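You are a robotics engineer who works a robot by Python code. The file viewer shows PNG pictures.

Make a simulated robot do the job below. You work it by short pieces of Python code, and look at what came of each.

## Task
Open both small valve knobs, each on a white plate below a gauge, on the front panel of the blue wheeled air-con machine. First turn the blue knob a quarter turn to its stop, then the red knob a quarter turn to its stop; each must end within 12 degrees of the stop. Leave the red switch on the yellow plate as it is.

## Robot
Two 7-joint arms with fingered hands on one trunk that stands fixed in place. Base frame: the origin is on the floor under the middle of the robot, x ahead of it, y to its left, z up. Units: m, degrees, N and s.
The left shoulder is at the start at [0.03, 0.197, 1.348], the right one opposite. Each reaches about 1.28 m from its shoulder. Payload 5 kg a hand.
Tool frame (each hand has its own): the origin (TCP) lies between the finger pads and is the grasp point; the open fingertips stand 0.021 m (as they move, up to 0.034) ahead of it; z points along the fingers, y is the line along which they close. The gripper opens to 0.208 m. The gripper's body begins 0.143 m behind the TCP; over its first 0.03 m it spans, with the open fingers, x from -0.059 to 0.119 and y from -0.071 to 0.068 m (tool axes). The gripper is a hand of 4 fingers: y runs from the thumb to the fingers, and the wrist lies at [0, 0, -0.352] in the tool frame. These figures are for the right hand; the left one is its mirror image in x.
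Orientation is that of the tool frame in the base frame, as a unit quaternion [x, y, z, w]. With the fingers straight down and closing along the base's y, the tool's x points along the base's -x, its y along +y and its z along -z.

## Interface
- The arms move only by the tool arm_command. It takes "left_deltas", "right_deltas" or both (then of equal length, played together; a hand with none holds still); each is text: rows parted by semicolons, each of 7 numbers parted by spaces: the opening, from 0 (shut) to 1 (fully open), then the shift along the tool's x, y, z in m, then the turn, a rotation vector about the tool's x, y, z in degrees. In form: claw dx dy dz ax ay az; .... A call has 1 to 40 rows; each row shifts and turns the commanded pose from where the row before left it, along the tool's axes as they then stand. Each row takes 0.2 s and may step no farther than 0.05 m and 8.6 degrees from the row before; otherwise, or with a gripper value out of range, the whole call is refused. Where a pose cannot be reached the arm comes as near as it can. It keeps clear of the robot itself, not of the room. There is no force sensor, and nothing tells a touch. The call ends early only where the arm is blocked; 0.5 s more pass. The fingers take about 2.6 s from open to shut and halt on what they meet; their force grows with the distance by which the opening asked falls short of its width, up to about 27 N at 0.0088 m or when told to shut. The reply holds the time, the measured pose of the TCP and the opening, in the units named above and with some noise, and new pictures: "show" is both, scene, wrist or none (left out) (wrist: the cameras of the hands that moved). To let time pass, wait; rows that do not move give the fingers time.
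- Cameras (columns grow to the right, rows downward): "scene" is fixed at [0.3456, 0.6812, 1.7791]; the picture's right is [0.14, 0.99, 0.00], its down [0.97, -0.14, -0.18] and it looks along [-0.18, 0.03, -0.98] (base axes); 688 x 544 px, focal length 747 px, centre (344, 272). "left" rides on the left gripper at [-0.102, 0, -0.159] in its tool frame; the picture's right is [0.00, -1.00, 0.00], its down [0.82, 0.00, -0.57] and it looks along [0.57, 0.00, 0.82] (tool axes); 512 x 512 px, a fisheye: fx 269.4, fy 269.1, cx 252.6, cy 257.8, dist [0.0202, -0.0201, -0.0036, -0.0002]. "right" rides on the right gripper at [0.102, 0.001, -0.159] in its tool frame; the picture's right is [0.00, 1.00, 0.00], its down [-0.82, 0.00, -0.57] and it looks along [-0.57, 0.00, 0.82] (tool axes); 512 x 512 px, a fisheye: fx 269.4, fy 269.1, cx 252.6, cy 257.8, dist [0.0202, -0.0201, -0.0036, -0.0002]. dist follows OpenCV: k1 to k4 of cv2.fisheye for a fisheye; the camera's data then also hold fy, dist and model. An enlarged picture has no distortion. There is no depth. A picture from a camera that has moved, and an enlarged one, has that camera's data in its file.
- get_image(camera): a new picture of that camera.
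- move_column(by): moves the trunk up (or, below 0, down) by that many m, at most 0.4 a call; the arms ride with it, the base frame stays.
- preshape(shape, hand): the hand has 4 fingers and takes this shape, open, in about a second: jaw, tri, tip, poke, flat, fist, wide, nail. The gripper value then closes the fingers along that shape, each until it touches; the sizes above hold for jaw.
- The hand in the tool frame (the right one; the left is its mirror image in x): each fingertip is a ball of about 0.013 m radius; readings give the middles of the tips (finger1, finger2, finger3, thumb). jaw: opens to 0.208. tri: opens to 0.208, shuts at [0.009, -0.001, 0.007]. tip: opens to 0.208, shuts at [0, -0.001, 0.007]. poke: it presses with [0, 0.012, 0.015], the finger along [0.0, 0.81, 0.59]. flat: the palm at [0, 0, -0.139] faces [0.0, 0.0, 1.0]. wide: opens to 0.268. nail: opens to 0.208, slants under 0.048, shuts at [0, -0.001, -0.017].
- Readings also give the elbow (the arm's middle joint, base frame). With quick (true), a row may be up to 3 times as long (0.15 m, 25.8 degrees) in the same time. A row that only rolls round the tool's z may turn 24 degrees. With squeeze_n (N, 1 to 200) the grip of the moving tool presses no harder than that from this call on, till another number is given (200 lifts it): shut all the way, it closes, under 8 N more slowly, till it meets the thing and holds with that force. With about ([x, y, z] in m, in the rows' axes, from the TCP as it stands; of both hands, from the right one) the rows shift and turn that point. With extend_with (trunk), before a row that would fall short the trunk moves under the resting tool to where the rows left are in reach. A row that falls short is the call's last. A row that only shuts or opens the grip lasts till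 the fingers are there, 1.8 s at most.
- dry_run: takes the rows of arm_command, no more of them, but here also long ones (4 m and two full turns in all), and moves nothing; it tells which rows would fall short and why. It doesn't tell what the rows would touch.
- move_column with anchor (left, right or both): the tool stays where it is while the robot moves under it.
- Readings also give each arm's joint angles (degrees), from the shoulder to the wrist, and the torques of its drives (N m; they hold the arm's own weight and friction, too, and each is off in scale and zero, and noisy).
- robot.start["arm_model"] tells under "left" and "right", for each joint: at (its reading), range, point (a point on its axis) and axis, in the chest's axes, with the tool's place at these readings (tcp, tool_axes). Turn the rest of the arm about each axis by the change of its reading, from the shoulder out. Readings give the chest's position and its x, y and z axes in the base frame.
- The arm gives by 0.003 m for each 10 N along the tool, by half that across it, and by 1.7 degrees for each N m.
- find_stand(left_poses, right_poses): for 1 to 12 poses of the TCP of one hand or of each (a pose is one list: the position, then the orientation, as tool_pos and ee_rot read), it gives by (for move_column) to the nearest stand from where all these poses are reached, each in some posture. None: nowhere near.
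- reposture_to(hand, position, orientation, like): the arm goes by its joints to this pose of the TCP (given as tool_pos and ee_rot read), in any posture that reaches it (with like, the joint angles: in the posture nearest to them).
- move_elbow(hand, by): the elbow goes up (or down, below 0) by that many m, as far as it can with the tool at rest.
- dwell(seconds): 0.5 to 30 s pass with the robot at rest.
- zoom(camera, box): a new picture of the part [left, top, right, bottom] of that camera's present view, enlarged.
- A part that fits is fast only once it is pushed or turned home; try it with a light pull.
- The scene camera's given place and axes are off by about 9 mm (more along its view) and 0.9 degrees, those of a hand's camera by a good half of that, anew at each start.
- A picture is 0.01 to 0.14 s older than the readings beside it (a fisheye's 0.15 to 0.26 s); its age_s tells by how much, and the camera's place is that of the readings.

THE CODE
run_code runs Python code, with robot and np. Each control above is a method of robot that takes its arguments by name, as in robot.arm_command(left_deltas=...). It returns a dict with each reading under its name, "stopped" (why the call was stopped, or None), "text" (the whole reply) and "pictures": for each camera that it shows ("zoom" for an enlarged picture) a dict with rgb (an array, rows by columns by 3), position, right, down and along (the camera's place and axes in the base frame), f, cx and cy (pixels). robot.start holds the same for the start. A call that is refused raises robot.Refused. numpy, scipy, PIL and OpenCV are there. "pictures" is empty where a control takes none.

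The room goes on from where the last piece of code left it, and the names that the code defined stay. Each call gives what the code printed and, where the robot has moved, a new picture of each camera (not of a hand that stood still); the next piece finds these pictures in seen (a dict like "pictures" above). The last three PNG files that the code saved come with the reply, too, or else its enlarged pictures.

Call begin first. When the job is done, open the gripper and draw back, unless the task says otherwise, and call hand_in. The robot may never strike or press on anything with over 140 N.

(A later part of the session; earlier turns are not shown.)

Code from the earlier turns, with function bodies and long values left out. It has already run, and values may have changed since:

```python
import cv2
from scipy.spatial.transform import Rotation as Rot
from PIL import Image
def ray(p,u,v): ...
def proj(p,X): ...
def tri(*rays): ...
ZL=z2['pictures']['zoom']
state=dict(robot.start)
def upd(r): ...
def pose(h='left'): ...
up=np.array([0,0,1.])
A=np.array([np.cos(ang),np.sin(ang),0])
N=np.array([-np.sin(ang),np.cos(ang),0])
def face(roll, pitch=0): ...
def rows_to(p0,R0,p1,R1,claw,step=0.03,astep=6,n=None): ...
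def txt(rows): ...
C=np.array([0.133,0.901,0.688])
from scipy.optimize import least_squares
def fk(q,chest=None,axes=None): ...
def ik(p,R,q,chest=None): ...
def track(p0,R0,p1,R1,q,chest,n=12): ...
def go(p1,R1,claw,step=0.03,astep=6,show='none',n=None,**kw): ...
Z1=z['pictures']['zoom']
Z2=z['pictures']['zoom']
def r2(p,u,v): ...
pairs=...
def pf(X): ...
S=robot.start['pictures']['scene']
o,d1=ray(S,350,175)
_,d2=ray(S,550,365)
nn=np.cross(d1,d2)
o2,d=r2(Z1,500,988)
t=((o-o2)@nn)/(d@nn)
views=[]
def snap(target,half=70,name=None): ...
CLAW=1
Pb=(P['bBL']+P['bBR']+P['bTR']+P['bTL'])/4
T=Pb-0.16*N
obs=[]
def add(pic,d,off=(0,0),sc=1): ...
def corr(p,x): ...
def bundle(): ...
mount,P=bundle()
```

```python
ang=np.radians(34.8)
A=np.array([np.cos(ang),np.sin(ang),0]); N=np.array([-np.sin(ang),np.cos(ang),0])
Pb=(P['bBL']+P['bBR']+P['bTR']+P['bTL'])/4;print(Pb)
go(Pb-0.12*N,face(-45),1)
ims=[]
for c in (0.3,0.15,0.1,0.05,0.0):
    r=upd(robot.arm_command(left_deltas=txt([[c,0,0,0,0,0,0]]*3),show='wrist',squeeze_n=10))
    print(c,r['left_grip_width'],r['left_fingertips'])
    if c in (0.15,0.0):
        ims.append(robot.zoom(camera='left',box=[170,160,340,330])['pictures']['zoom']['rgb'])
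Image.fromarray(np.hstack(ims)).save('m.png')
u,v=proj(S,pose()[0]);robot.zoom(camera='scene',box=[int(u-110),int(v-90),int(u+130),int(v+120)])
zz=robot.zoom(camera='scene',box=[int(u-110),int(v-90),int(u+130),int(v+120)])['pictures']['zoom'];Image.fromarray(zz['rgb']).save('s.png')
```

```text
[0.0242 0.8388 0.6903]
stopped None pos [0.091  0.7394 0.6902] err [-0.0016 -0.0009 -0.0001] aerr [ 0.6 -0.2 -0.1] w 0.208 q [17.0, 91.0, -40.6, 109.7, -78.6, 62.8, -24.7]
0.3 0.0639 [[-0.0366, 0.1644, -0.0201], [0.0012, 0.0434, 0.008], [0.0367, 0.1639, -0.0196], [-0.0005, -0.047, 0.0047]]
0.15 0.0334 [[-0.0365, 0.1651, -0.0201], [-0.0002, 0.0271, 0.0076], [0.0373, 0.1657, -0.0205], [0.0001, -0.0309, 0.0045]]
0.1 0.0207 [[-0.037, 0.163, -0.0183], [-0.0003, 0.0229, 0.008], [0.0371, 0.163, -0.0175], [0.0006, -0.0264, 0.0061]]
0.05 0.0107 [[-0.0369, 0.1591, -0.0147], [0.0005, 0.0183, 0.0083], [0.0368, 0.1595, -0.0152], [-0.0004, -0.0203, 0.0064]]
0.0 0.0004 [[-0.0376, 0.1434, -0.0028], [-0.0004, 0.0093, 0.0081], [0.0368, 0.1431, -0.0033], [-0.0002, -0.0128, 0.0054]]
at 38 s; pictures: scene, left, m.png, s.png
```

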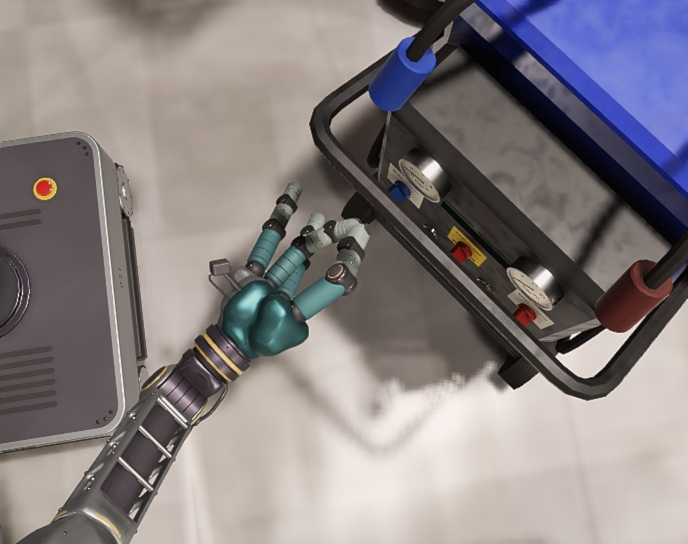

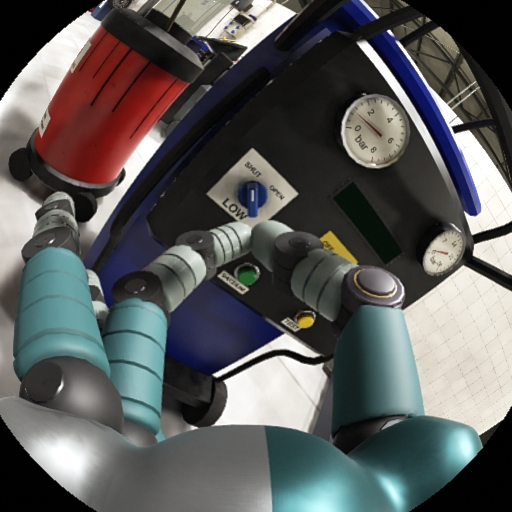

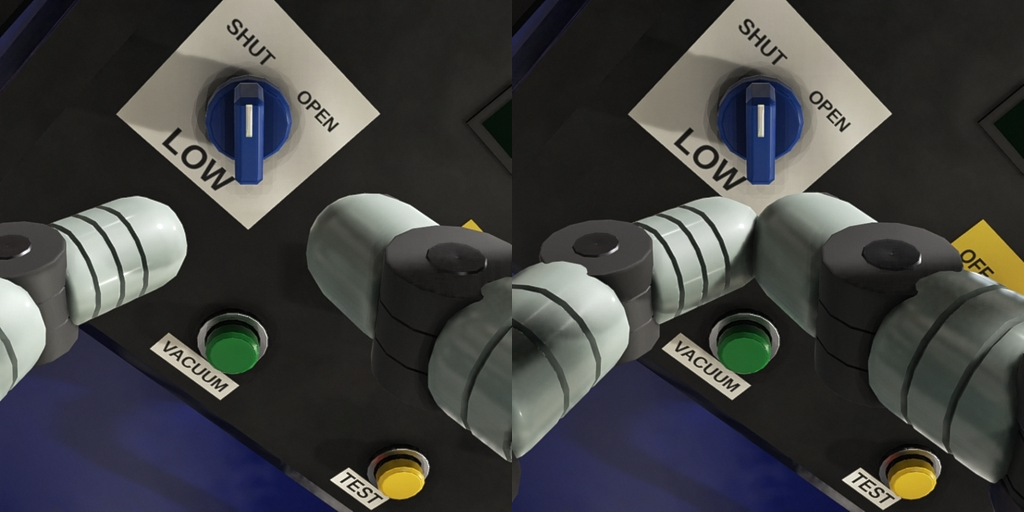

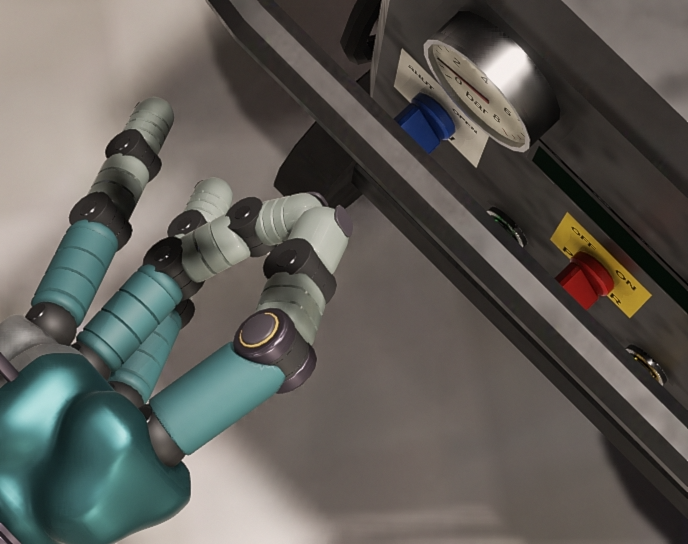

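```python
def hit(pic,u,v,n,p):
    o,d=ray(pic,u,v);return o+d*((p-o)@n)/(d@n)
c1=hit(S,335,100,up,np.array([0,0,0.925]));print('side',pf(c1), pf(hit(S,620,375,up,np.array([0,0,0.925]))))
F2=corr(views[2]['full'],mount)
for uv in [(346,108),(400,115),(440,126),(470,143),(330,112),(250,106),(180,108)]:
    print(uv,pf(hit(F2,*uv,A,c1)))
CLAW=0.17
r=upd(robot.arm_command(left_deltas=txt([[CLAW,0,0,0,0,0,0]]*2)))
def tgt(Pc,h,roll):
    R=face(roll);return Pc-h*N+R.apply([0,0.0015,0]),R
go(*tgt(Pb,0.060,-45),CLAW,step=0.012)
d=snap(Pb-0.02*N,60)
print(state['left_tool_pos'],state['left_fingertips'])
def draw(d,Pc,name='m.png'):
    zc=corr(d['z'],mount);im=cv2.resize(d['z']['rgb'],None,fx=2,fy=2,interpolation=cv2.INTER_CUBIC).copy()
    def pt(X): return tuple(int(round(x)) for x in (proj(zc,X)+.5)*2-.5)
    p,R=d['pose']
    for sa in(-1,1):
        for su in(-1,1): cv2.circle(im,pt(Pc+0.036*(sa*A+su*up)),4,(255,0,255),-1)
    cv2.circle(im,pt(Pc-0.030*N),4,(0,255,0),-1)
    for i in (1,3):
        X=p+R.apply(state['left_fingertips'][i]);cv2.circle(im,pt(X),int(2*0.013*zc['f']/((X-zc['position'])@zc['along'])),(255,255,0),1)
    Image.fromarray(im).save(name)
draw(d,Pb)
```

```text
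side [-0.231  -0.0564  0.925 ] [ 0.2322 -0.0449  0.925 ]
(346, 108) [-0.231  -5.2032 -0.9381]
(400, 115) [-0.231   0.143   0.9466]
(440, 126) [-0.231   0.2176  1.0965]
(470, 143) [-0.231  -0.5129  0.493 ]
(330, 112) [-0.231  -0.5028  0.6415]
(250, 106) [-0.231  -0.535   0.6993]
(180, 108) [-0.231 -0.548  0.761]
stopped None pos [0.0596 0.7894 0.6903] err [0.0021 0.0004 0.0011] aerr [-0.  -0.6  0.2] w 0.0339 q [21.5, 91.2, -44.7, 107.8, -82.5, 59.5, -24.5]
[0.0598, 0.789, 0.6903] [[-0.0374, 0.1641, -0.0193], [0.0001, 0.0305, 0.009], [0.037, 0.1642, -0.0189], [0.0004, -0.0325, 0.006]]
at 41 s; pictures: scene, left, m.png
```

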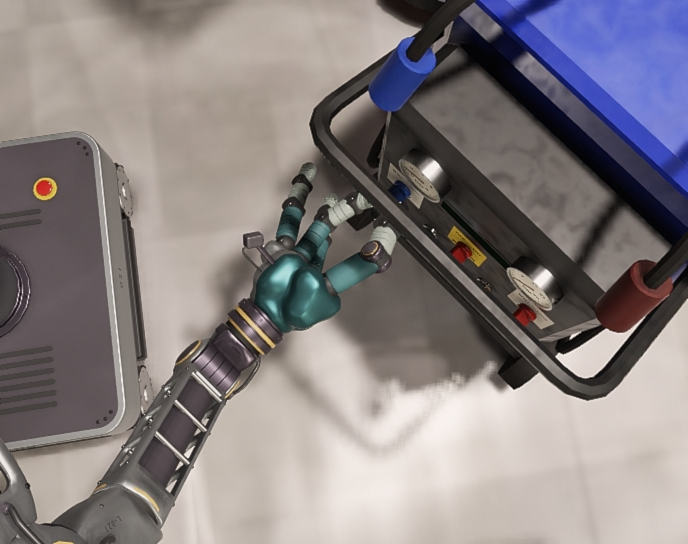

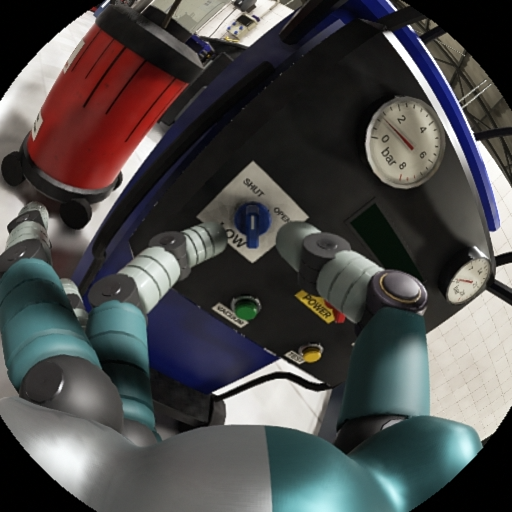

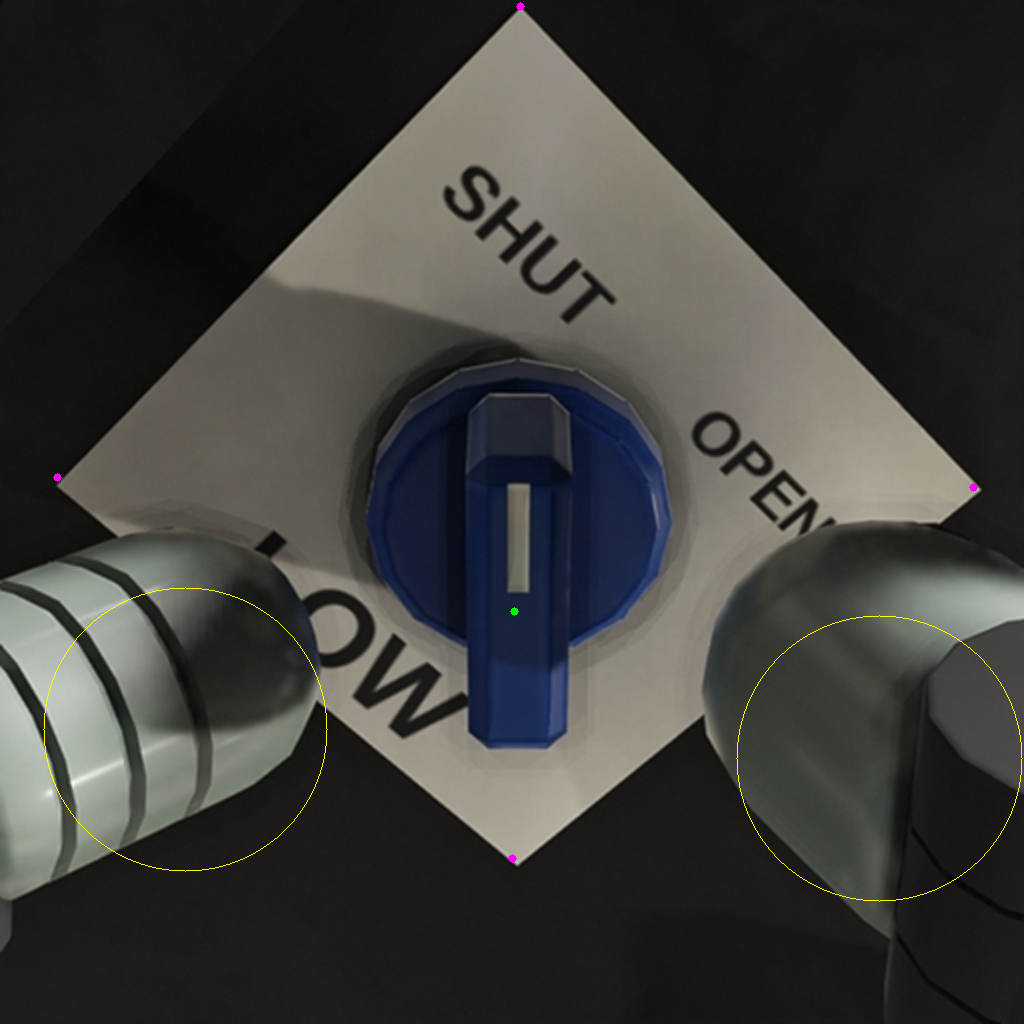

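```python
add(d['z'],dict(bTL=(521,9),bTR=(981,490),bBR=(517,866),bBL=(56,485),bmo=(519,484),bmi=(518,593)),sc=2)
add(ZL,dict(bTL=(376,288),bTR=(330,259),bBR=(345,198),yTL=(288,229),yTR=(235,195),yBR=(259,139)))
go(*tgt(Pb,0.14,-45),CLAW)
n0=len(views)
for yaw,pit,roll in ((30,0,-45),(25,20,-70),(0,25,-70),(-15,-10,-45)):
    R=Rot.from_rotvec(up*np.radians(yaw))*face(roll,pit)
    go(Pb-0.16*R.apply([0,0,1]),R,CLAW)
    snap(Pb,50)
go(*tgt(Pb,0.14,-45),CLAW)
vs=views[n0:]
Image.fromarray(np.vstack([np.hstack([v['z']['rgb'] for v in vs[:2]]),np.hstack([v['z']['rgb'] for v in vs[2:]])])).save('m.png')
for v in vs:
    zc=corr(v['z'],mount);print({k:proj(zc,P[k]).round(0).tolist() for k in('bTL','bTR','bBR','bBL','bmo','bmi')})
```

```text
stopped None pos [0.1023 0.7237 0.6887] err [-0.0009  0.0004 -0.0005] aerr [0.1 0.3 0.2] w 0.0339 q [15.7, 89.7, -39.1, 110.7, -77.6, 63.5, -25.6]
stopped None pos [0.1664 0.7722 0.6913] err [-0.0025  0.0015  0.001 ] aerr [-0.4 -0.2 -0.1] w 0.0339 q [30.6, 82.1, -33.2, 75.4, -52.6, 83.7, -63.9]
stopped None pos [0.1528 0.7614 0.7434] err [-0.0013 -0.0018 -0.0016] aerr [ 0.3  0.  -0. ] w 0.0339 q [21.1, 62.7, -37.8, 102.9, -57.5, 58.2, -35.1]
stopped None pos [0.106  0.7201 0.7581] err [-0.0009  0.0003  0.0002] aerr [-0.   0.3 -0.1] w 0.0339 q [8.2, 65.0, -47.7, 133.3, -103.1, 40.9, 7.0]
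stopped None pos [0.0785 0.6898 0.6617] err [ 0.001  -0.0008 -0.0008] aerr [-0.1 -0.  -0.1] w 0.034 q [13.8, 108.7, -39.2, 108.1, -78.2, 72.3, -9.9]
stopped None pos [0.1041 0.724  0.6888] err [ 0.0009  0.0007 -0.0004] aerr [-0.4  0.5  0.1] w 0.0341 q [15.5, 89.5, -39.2, 110.8, -77.7, 63.0, -25.7]
{'bTL': [272.0, 85.0], 'bTR': [448.0, 306.0], 'bBR': [243.0, 488.0], 'bBL': [85.0, 283.0], 'bmo': [216.0, 220.0], 'bmi': [214.0, 271.0]}
{'bTL': [364.0, 112.0], 'bTR': [407.0, 409.0], 'bBR': [166.0, 449.0], 'bBL': [117.0, 183.0], 'bmo': [234.0, 236.0], 'bmi': [210.0, 280.0]}
{'bTL': [339.0, 123.0], 'bTR': [422.0, 398.0], 'bBR': [197.0, 427.0], 'bBL': [98.0, 188.0], 'bmo': [231.0, 299.0], 'bmi': [215.0, 336.0]}
{'bTL': [270.0, 85.0], 'bTR': [436.0, 279.0], 'bBR': [251.0, 464.0], 'bBL': [67.0, 308.0], 'bmo': [301.0, 280.0], 'bmi': [298.0, 327.0]}
at 55 s; pictures: scene, left, m.png
```

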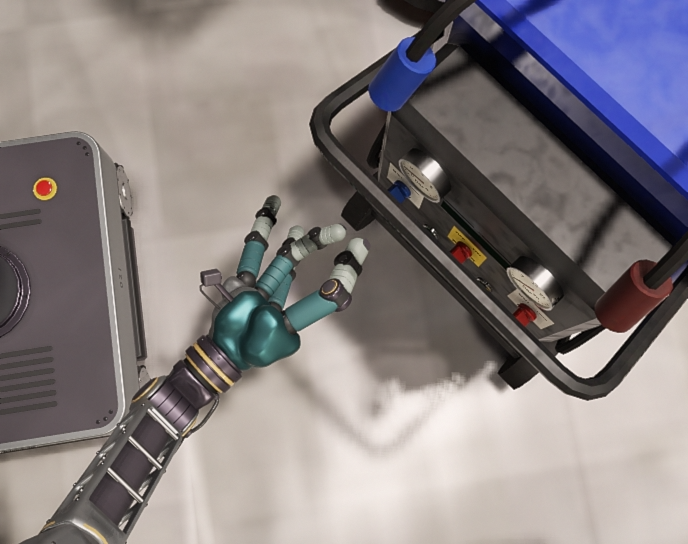

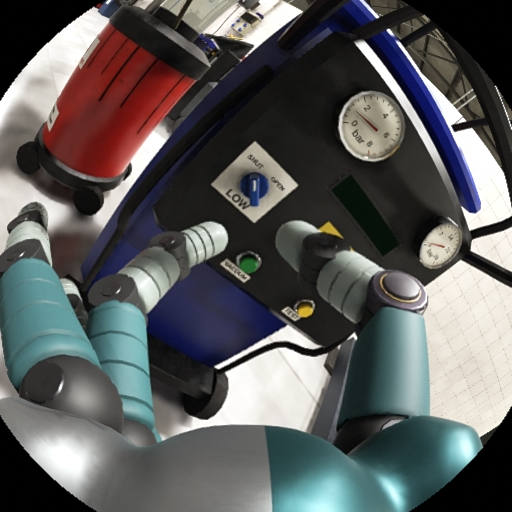

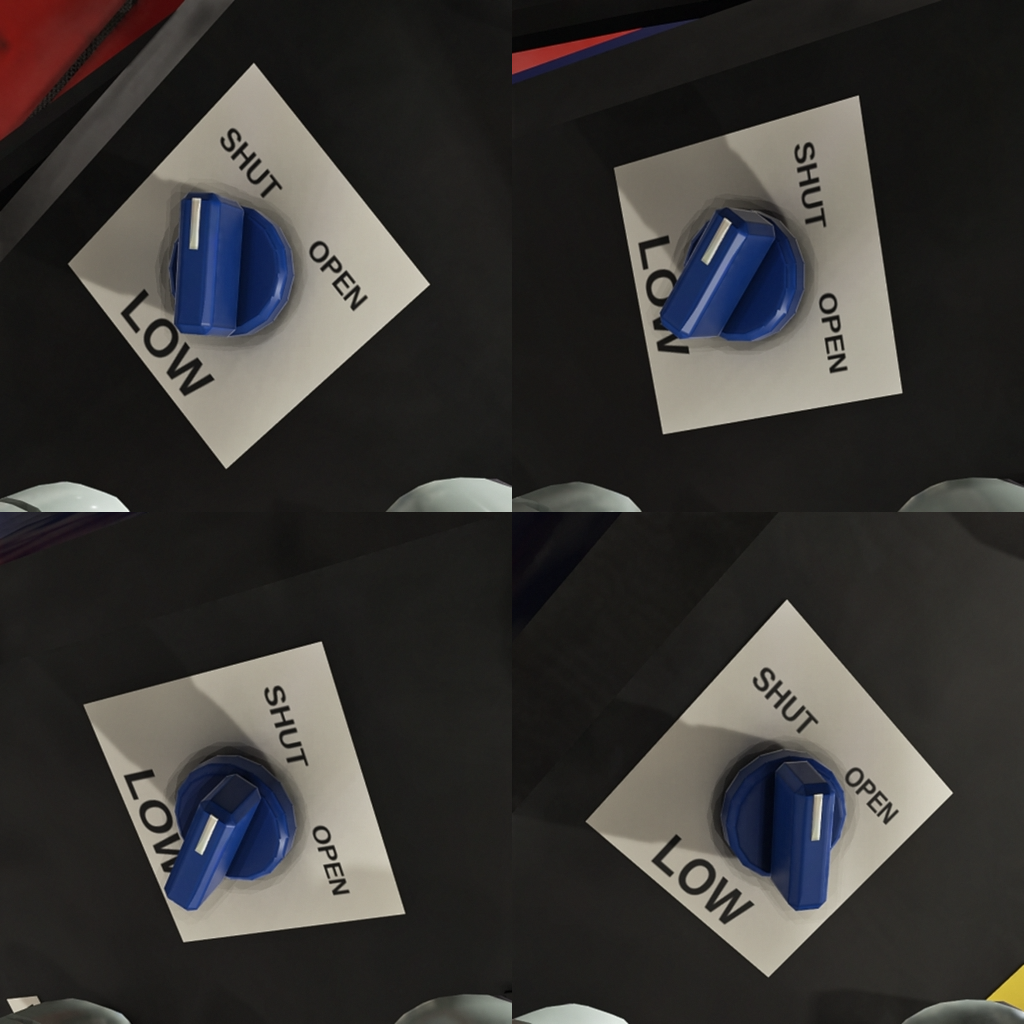

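```python
add(vs[0]['z'],dict(bTL=(254,63),bTR=(430,285),bBR=(226,469),bBL=(68,263),bmo=(195,198),bmi=(193,249)))
add(vs[1]['z'],dict(bTL=(859,95),bTR=(902,393),bBR=(663,434),bBL=(614,167),bmo=(727,219),bmi=(705,263)),(512,0))
add(vs[2]['z'],dict(bTL=(322,641),bTR=(405,913),bBR=(184,942),bBL=(83,704),bmo=(215,816),bmi=(200,853)),(0,512))
add(vs[3]['z'],dict(bTL=(787,599),bTR=(953,793),bBR=(768,977),bBL=(585,821),bmo=(818,794),bmi=(815,841)),(512,512))
mount,P=bundle()
for k,v in P.items(): print(k,v,pf(v))
Pb=(P['bBL']+P['bBR']+P['bTR']+P['bTL'])/4;print(Pb)
draw(d,Pb)
```

```text
mount [ 0.0015  0.0025 -0.0028  0.4135 -0.1496 -0.1453] rms 0.4097868529010666
[[ 0.0002  0.      0.0001 -0.0316  0.048  -0.0486]
 [ 0.0002  0.0002 -0.0001  0.0138  0.0173  0.0278]
 [-0.     -0.0002 -0.0005  0.0476  0.0102  0.0623]
 [-0.0002 -0.0002  0.0001  0.0535 -0.0448  0.0379]
 [-0.0002  0.0002  0.0001 -0.0551 -0.022  -0.0603]
 [ 0.0003 -0.0007 -0.0005  0.2483  0.0953  0.0232]
 [-0.0007  0.0006  0.0004 -0.1453 -0.1188 -0.0857]
 [-0.0003 -0.0002  0.0008  0.0165 -0.0453 -0.0126]
 [-0.0001  0.0001 -0.     -0.04   -0.0573  0.0311]
 [ 0.0005  0.0003  0.     -0.0762  0.0397 -0.0055]
 [-0.0001  0.0003 -0.0002 -0.0258 -0.0479 -0.0367]
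 [-0.0004 -0.     -0.0001  0.0172 -0.0158  0.0313]
 [ 0.0009 -0.0002 -0.0001  0.0143  0.128   0.0227]]
bBL [0.001  0.81   0.6556] [-0.1604  0.0006  0.6556]
bBR [0.0587 0.8504 0.6554] [-0.0899  0.0009  0.6554]
bTL [0.0012 0.8101 0.7259] [-0.1601  0.0006  0.7259]
bTR [0.0588 0.8504 0.7258] [-0.0898  0.0008  0.7258]
bmark [0.0407 0.8029 0.6972] [-0.1318 -0.0278  0.6972]
bmi [0.0451 0.8047 0.6929] [-0.1271 -0.0289  0.6929]
bmo [0.0385 0.7999 0.7009] [-0.1353 -0.0291  0.7009]
gauge [0.0657 0.8324 0.8294] [-0.0944 -0.0179  0.8294]
green [0.0928 0.862  0.6099] [-0.0553 -0.0091  0.6099]
rBL [0.2136 0.9582 0.6542] [0.0989 0.001  0.6542]
rTL [0.2142 0.9593 0.7252] [0.0999 0.0015 0.7252]
rTR [0.2723 1.0016 0.7251] [0.1718 0.0031 0.7251]
rmark [0.255  0.9511 0.6949] [ 0.1288 -0.0285  0.6949]
yBL [0.1088 0.8858 0.6571] [-0.0286  0.0013  0.6571]
yBR [0.1627 0.9246 0.6569] [0.0379 0.0024 0.6569]
yTL [0.1093 0.8856 0.7233] [-0.0282  0.0008  0.7233]
yTR [0.1635 0.9242 0.7231] [0.0383 0.0017 0.7231]
[0.0299 0.8302 0.6906]
at 55 s; pictures: m.png
```

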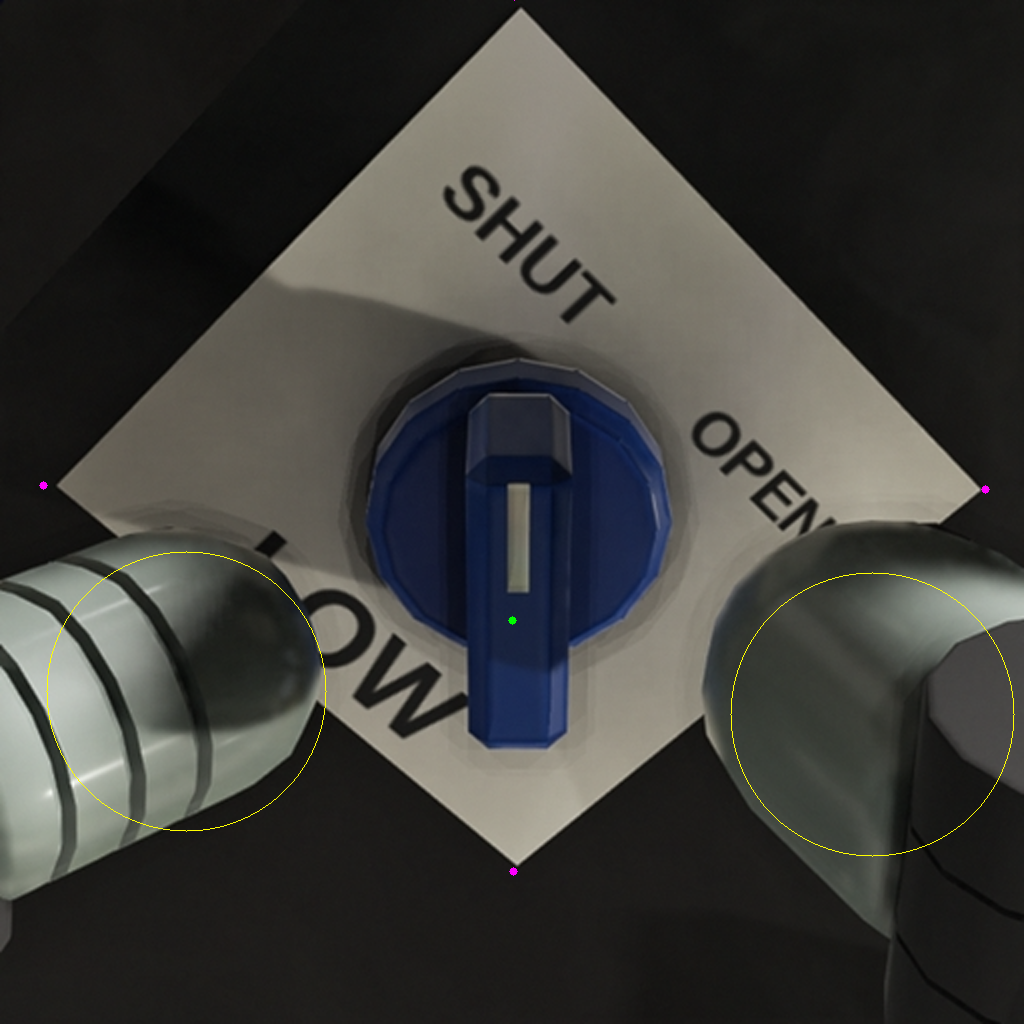

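```python
L=(A+up)/np.sqrt(2)  # lateral of the bar at SHUT
zc=corr(d['z'],mount)
for uv in [(467,600),(570,600),(520,458),(518,748)]:
    X=hit(zc,uv[0]/2,uv[1]/2,N,Pb-0.027*N)-Pb;print('bar',X@L,X@np.cross(N,L))
zc=corr(vs[0]['z'],mount)
for uv in [(241,270),(213,270),(204,270)]:
    X=hit(zc,*uv,L,Pb+0.005*L)-Pb;print('h',-X@N)
zc=corr(vs[3]['z'],mount)
for uv in [(773-512,830-512),(797-512,840-512)]:
    X=hit(zc,*uv,L,Pb-0.005*L)-Pb;print('h',-X@N)
go(*tgt(Pb,0.06,-45),CLAW,step=0.015)
go(*tgt(Pb,0.038,-45),CLAW,step=0.005)
d=snap(Pb-0.02*N,60);draw(d,Pb)
def rel(Pc):
    p,R=pose();X=p-Pc;print('tcp rel: a %.4f up %.4f h %.4f'%(X@A,X[2],-X@N),'roll %.1f'%np.degrees((face(0).inv()*R).as_rotvec()[2]),'w',state['left_grip_width'],'tips',state['left_fingertips'][1],state['left_fingertips'][3],'tq',state['left_joint torques'])
rel(Pb)
```

```text
bar -0.004347201104838707 -0.0005552149419749508
bar 0.0057123054871970926 -0.00060122641709023
bar 0.000781854718123582 -0.01560581209897581
bar 0.0006796729734423578 0.016464279188901695
h 0.013171166157666309
h 0.030414801418502422
h 0.035587004165361
h 0.008052486135722958
h 0.02643483353716412
stopped None pos [0.062  0.7801 0.691 ] err [-0.0013 -0.0002  0.0014] aerr [ 0.3 -0.4  0.1] w 0.0341 q [20.7, 90.4, -43.8, 109.1, -82.8, 60.4, -23.8]
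stopped None pos [0.0518 0.7989 0.69  ] err [0.0011 0.0005 0.0004] aerr [-0.  -0.2 -0.1] w 0.0341 q [22.3, 90.6, -45.2, 108.3, -84.5, 59.1, -23.2]
tcp rel: a -0.0002 up -0.0005 h 0.0379 roll -45.1 w 0.0341 tips [0.0001, 0.0305, 0.009] [0.0004, -0.0325, 0.006] tq [-11.99, -29.59, -9.25, 7.93, 1.31, 5.86, -0.56]
at 59 s; pictures: scene, left, m.png
```

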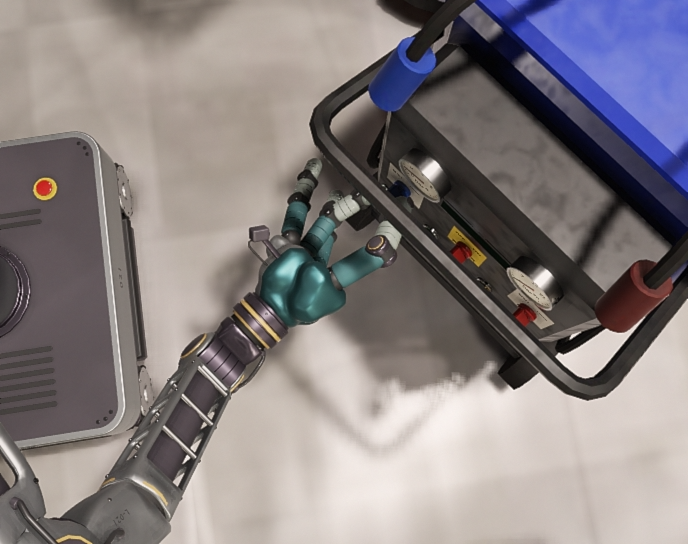

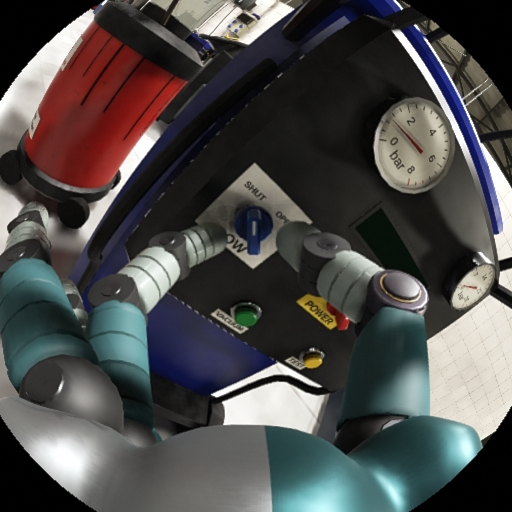

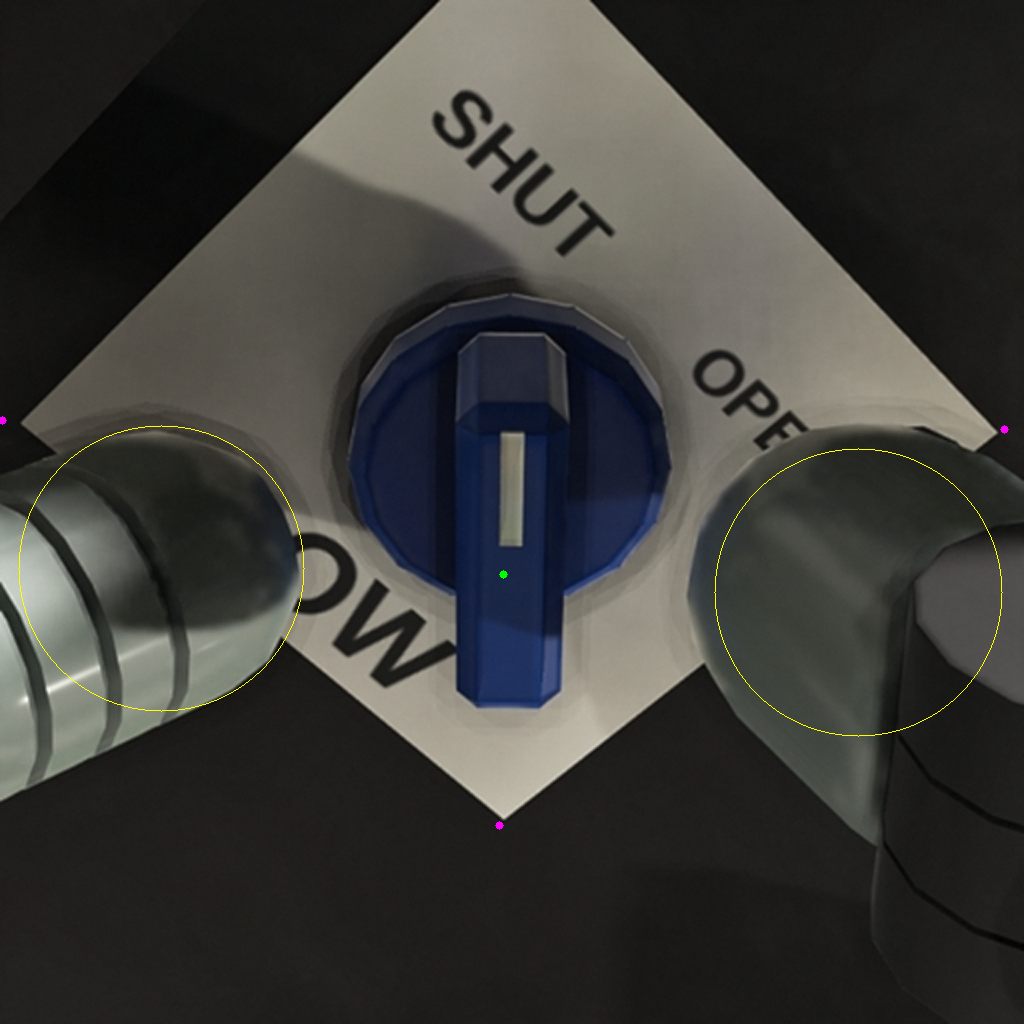

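```python
def cmd(rows,**kw):
    r=upd(robot.arm_command(left_deltas=txt(rows),**kw))
    if r['stopped']: print('STOPPED',r['stopped'])
    return r
cmd([[CLAW,0,-0.0006,0.003,0,0,0],[CLAW,0,-0.0006,0.003,0,0,0]]);rel(Pb)
CLAW=0
cmd([[0,0,0,0,0,0,0]]*3,squeeze_n=18);rel(Pb)
d=snap(Pb-0.02*N,60);draw(d,Pb);rel(Pb)
```

```text
tcp rel: a 0.0001 up 0.0002 h 0.0323 roll -45.1 w 0.0341 tips [0.0001, 0.0305, 0.009] [0.0004, -0.0325, 0.006] tq [-10.39, -27.63, -9.21, 9.6, 1.5, 5.72, -0.31]
tcp rel: a 0.0003 up -0.0007 h 0.0327 roll -45.2 w 0.0074 tips [0.0006, 0.017, 0.009] [0.0004, -0.0186, 0.0046] tq [-12.12, -29.94, -10.31, 7.65, 1.22, 7.3, -0.44]
tcp rel: a 0.0003 up -0.0007 h 0.0327 roll -45.2 w 0.0074 tips [0.0006, 0.017, 0.009] [0.0004, -0.0186, 0.0046] tq [-12.07, -28.73, -11.48, 7.52, 1.06, 7.35, -0.34]
at 63 s; pictures: scene, left, m.png
```

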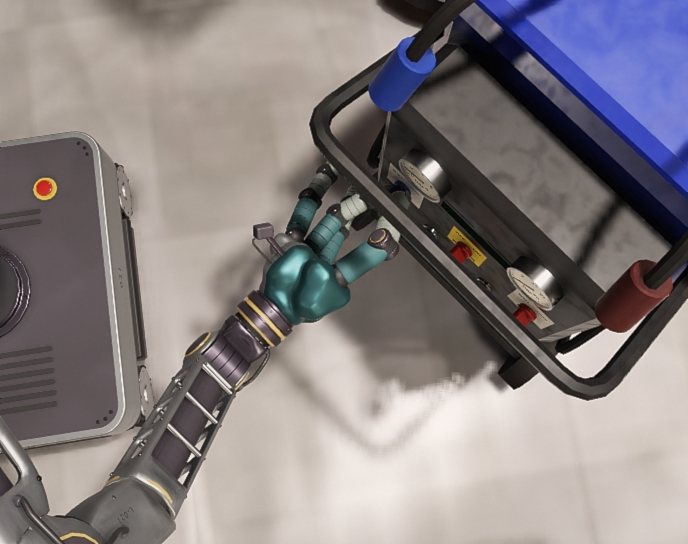

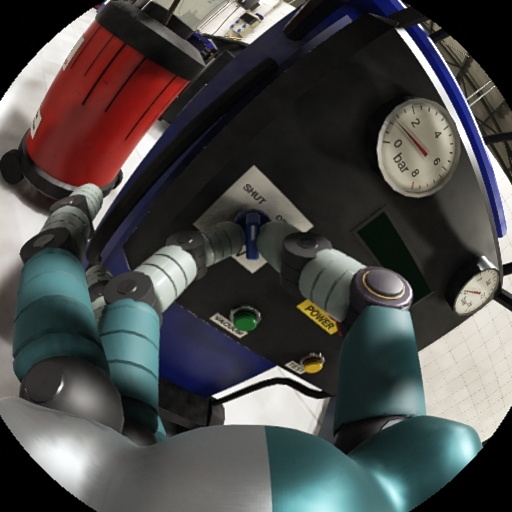

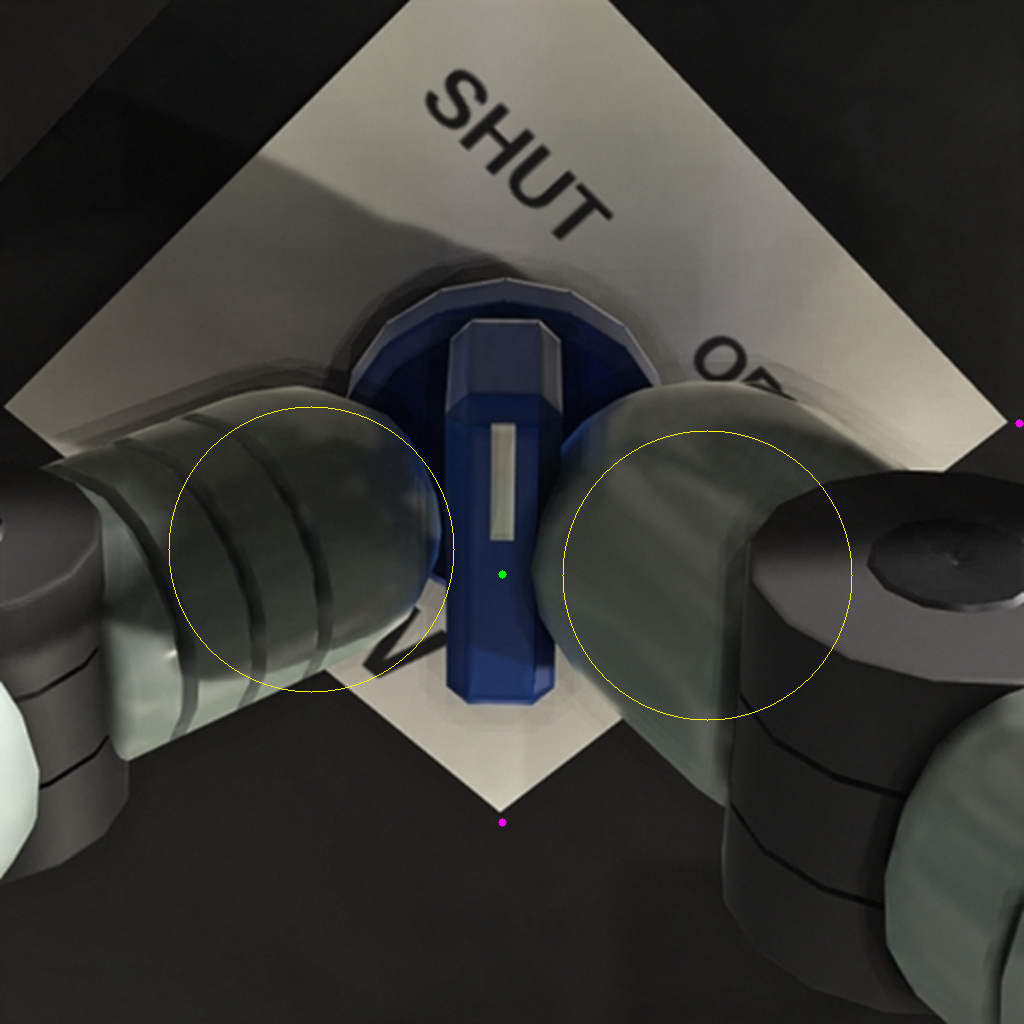

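```python
cmd([[0,0,0,0.001,0,0,0]]+[[0,0,0,0,0,0,5]]*6)
d=snap(Pb-0.02*N,60);draw(d,Pb);rel(Pb)
```

```text
tcp rel: a 0.0001 up -0.0004 h 0.0326 roll -15.0 w 0.0075 tips [0.0006, 0.017, 0.009] [0.0004, -0.0186, 0.0046] tq [-10.14, -27.73, -10.57, 7.62, 0.95, 6.48, -0.5]
at 66 s; pictures: scene, left, m.png
```

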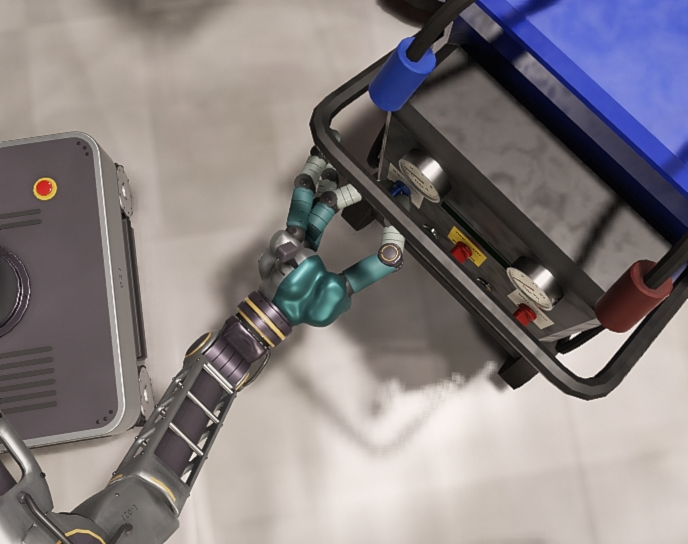

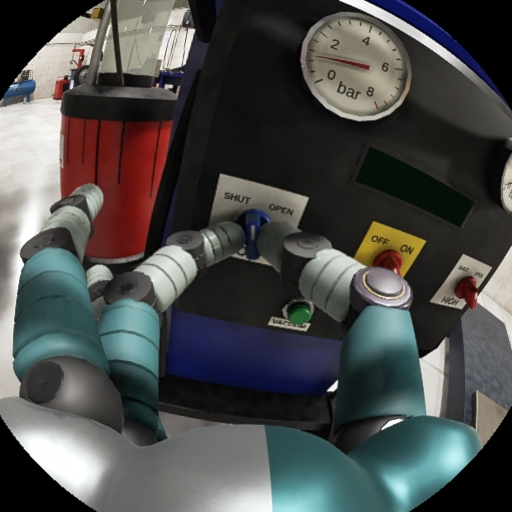

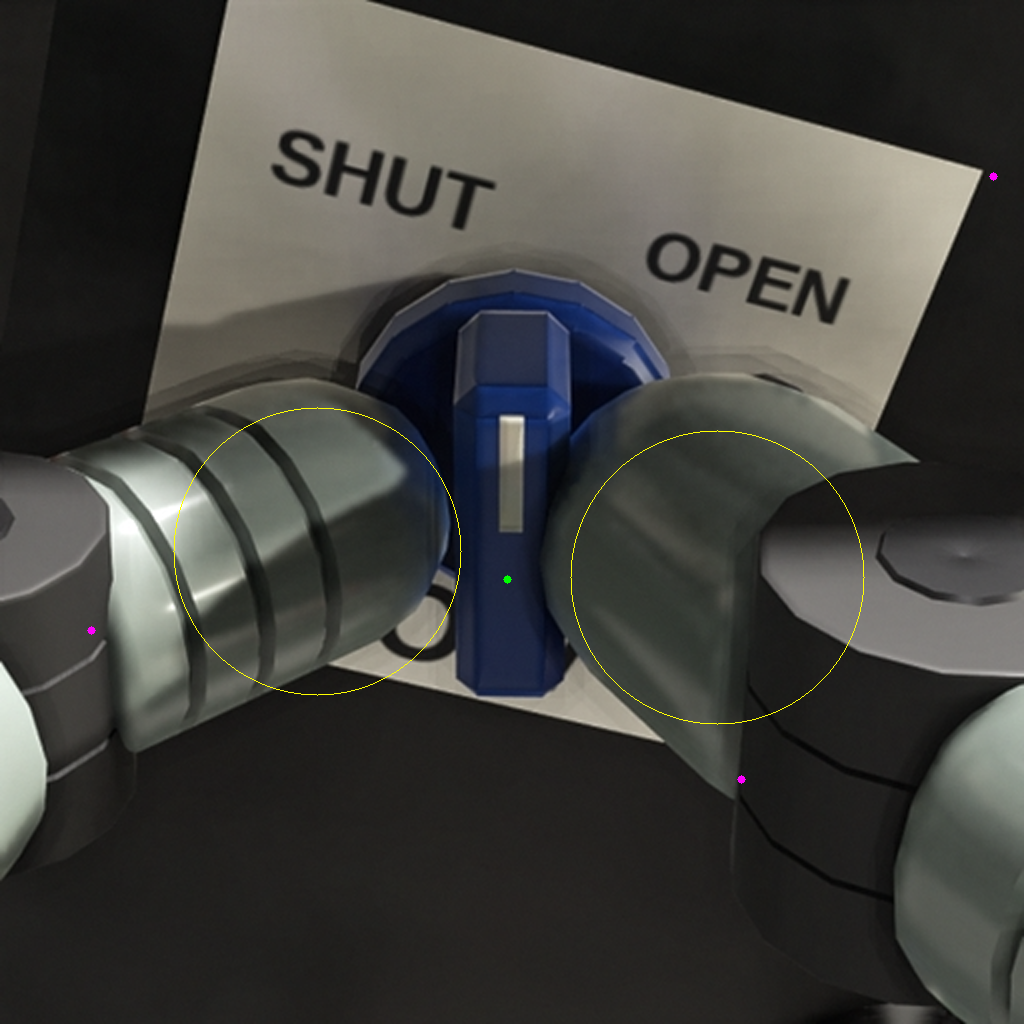

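```python
cmd([[0,0,0,0,0,0,5]]*8)
d=snap(Pb-0.02*N,60);draw(d,Pb);rel(Pb)
```

```text
tcp rel: a 0.0002 up -0.0002 h 0.0322 roll 24.6 w 0.0075 tips [0.0006, 0.017, 0.009] [0.0004, -0.0186, 0.0046] tq [-12.88, -29.43, -10.24, 6.31, 0.97, 6.75, -0.33]
at 68 s; pictures: scene, left, m.png
```

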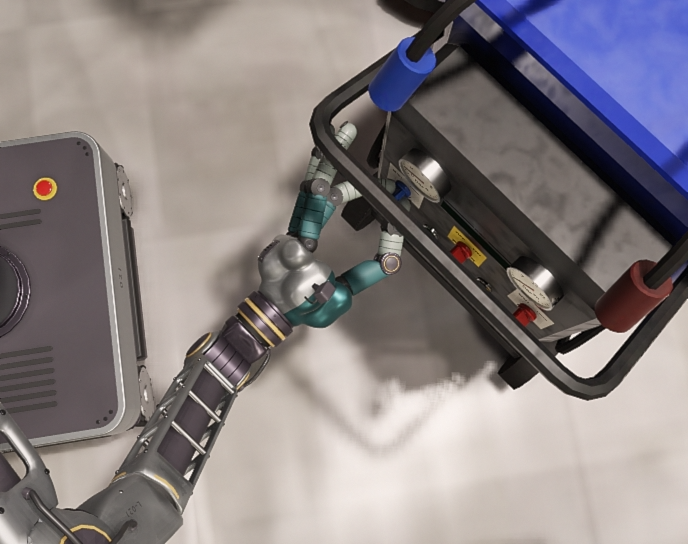

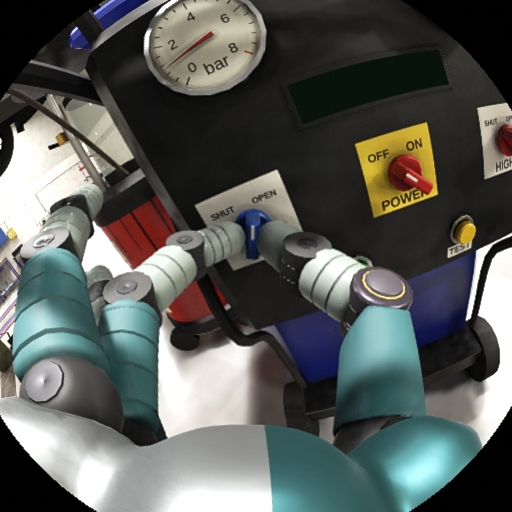

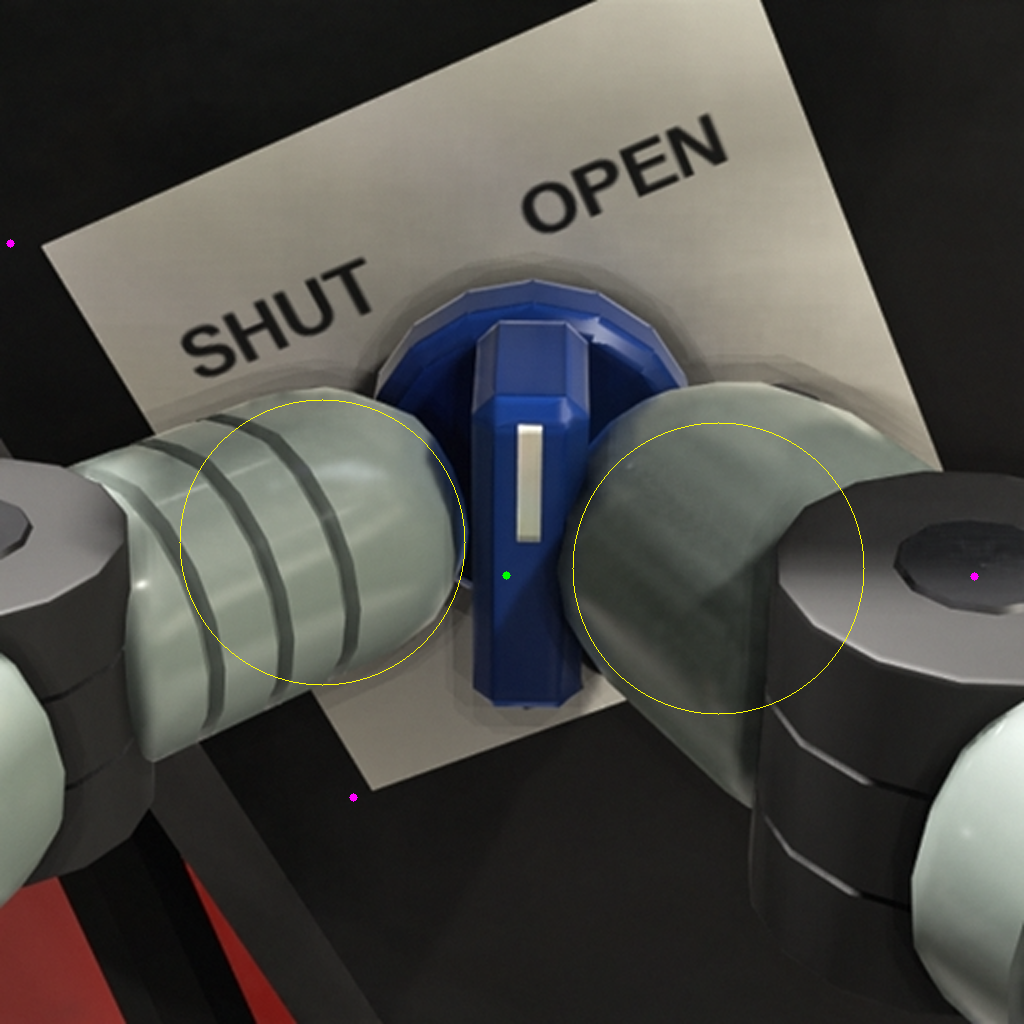

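```python
cmd([[0,0,0,0,0,0,4]]*5)
d1=snap(Pb-0.02*N,60);rel(Pb)
cmd([[0,0,0,0,0,0,2]]*3)
d2=snap(Pb-0.02*N,60);rel(Pb)
Image.fromarray(np.hstack([d1['z']['rgb'],d2['z']['rgb']])).resize((1536,768),Image.LANCZOS).save('m.png')
```

```text
tcp rel: a 0.0003 up -0.0001 h 0.0322 roll 44.9 w 0.0075 tips [0.0006, 0.017, 0.009] [0.0004, -0.0186, 0.0046] tq [-10.9, -27.67, -9.7, 6.98, 0.79, 5.4, -0.3]
tcp rel: a 0.0005 up -0.0001 h 0.0321 roll 50.6 w 0.0075 tips [-0.0002, 0.017, 0.0087] [0.0004, -0.0186, 0.0046] tq [-10.5, -27.71, -9.29, 7.37, 0.6, 5.09, -0.33]
at 72 s; pictures: scene, left, m.png
```

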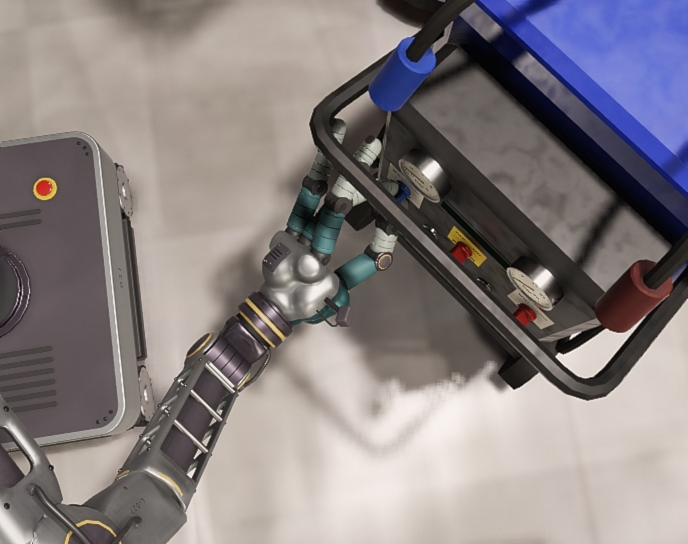

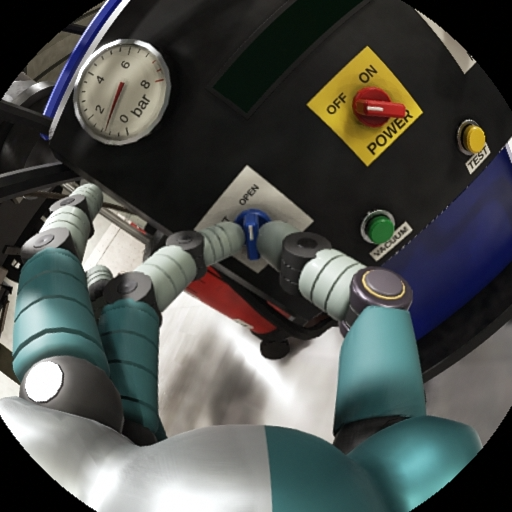

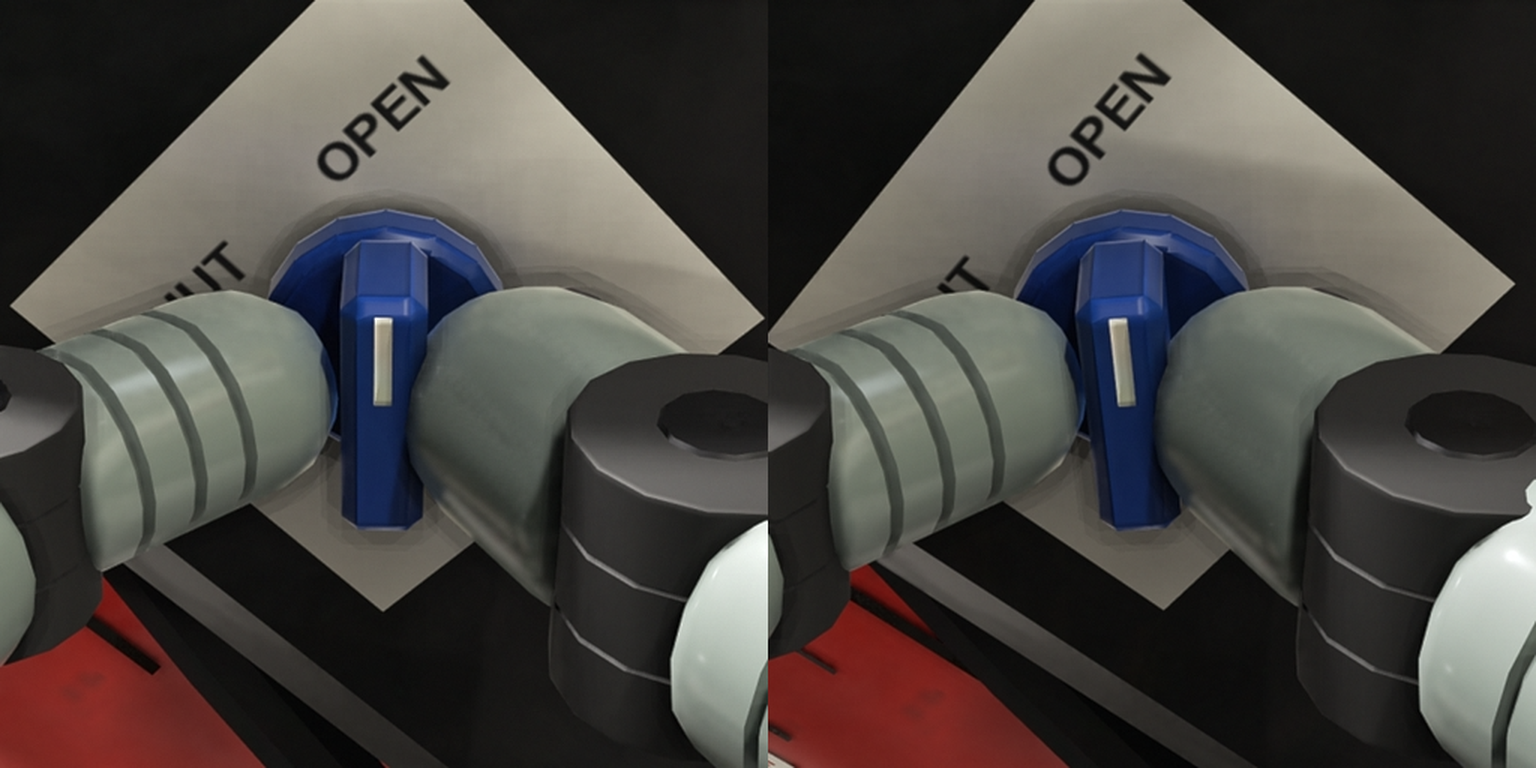

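```python
cmd([[0,0,0,0,0,0,-2]]*2)
CLAW=0.17
cmd([[CLAW,0,0,0,0,0,0]]*3);rel(Pb)
cmd([[CLAW,0,0,-0.01,0,0,0]]*3+[[CLAW,0,0,-0.025,0,0,0]]*4)
d=snap(Pb,50);rel(Pb);draw(d,Pb)
```

```text
tcp rel: a 0.0015 up -0.0013 h 0.0310 roll 46.8 w 0.036 tips [-0.0002, 0.0302, 0.0088] [0.0003, -0.0332, 0.0055] tq [-12.23, -28.91, -9.28, 8.47, 1.42, 5.78, -0.42]
tcp rel: a -0.0000 up -0.0007 h 0.1605 roll 46.8 w 0.036 tips [-0.0002, 0.0302, 0.0088] [0.0003, -0.0332, 0.0055] tq [-12.79, -27.69, -6.18, 8.9, 1.21, 5.8, -0.46]
at 77 s; pictures: scene, left, m.png
```

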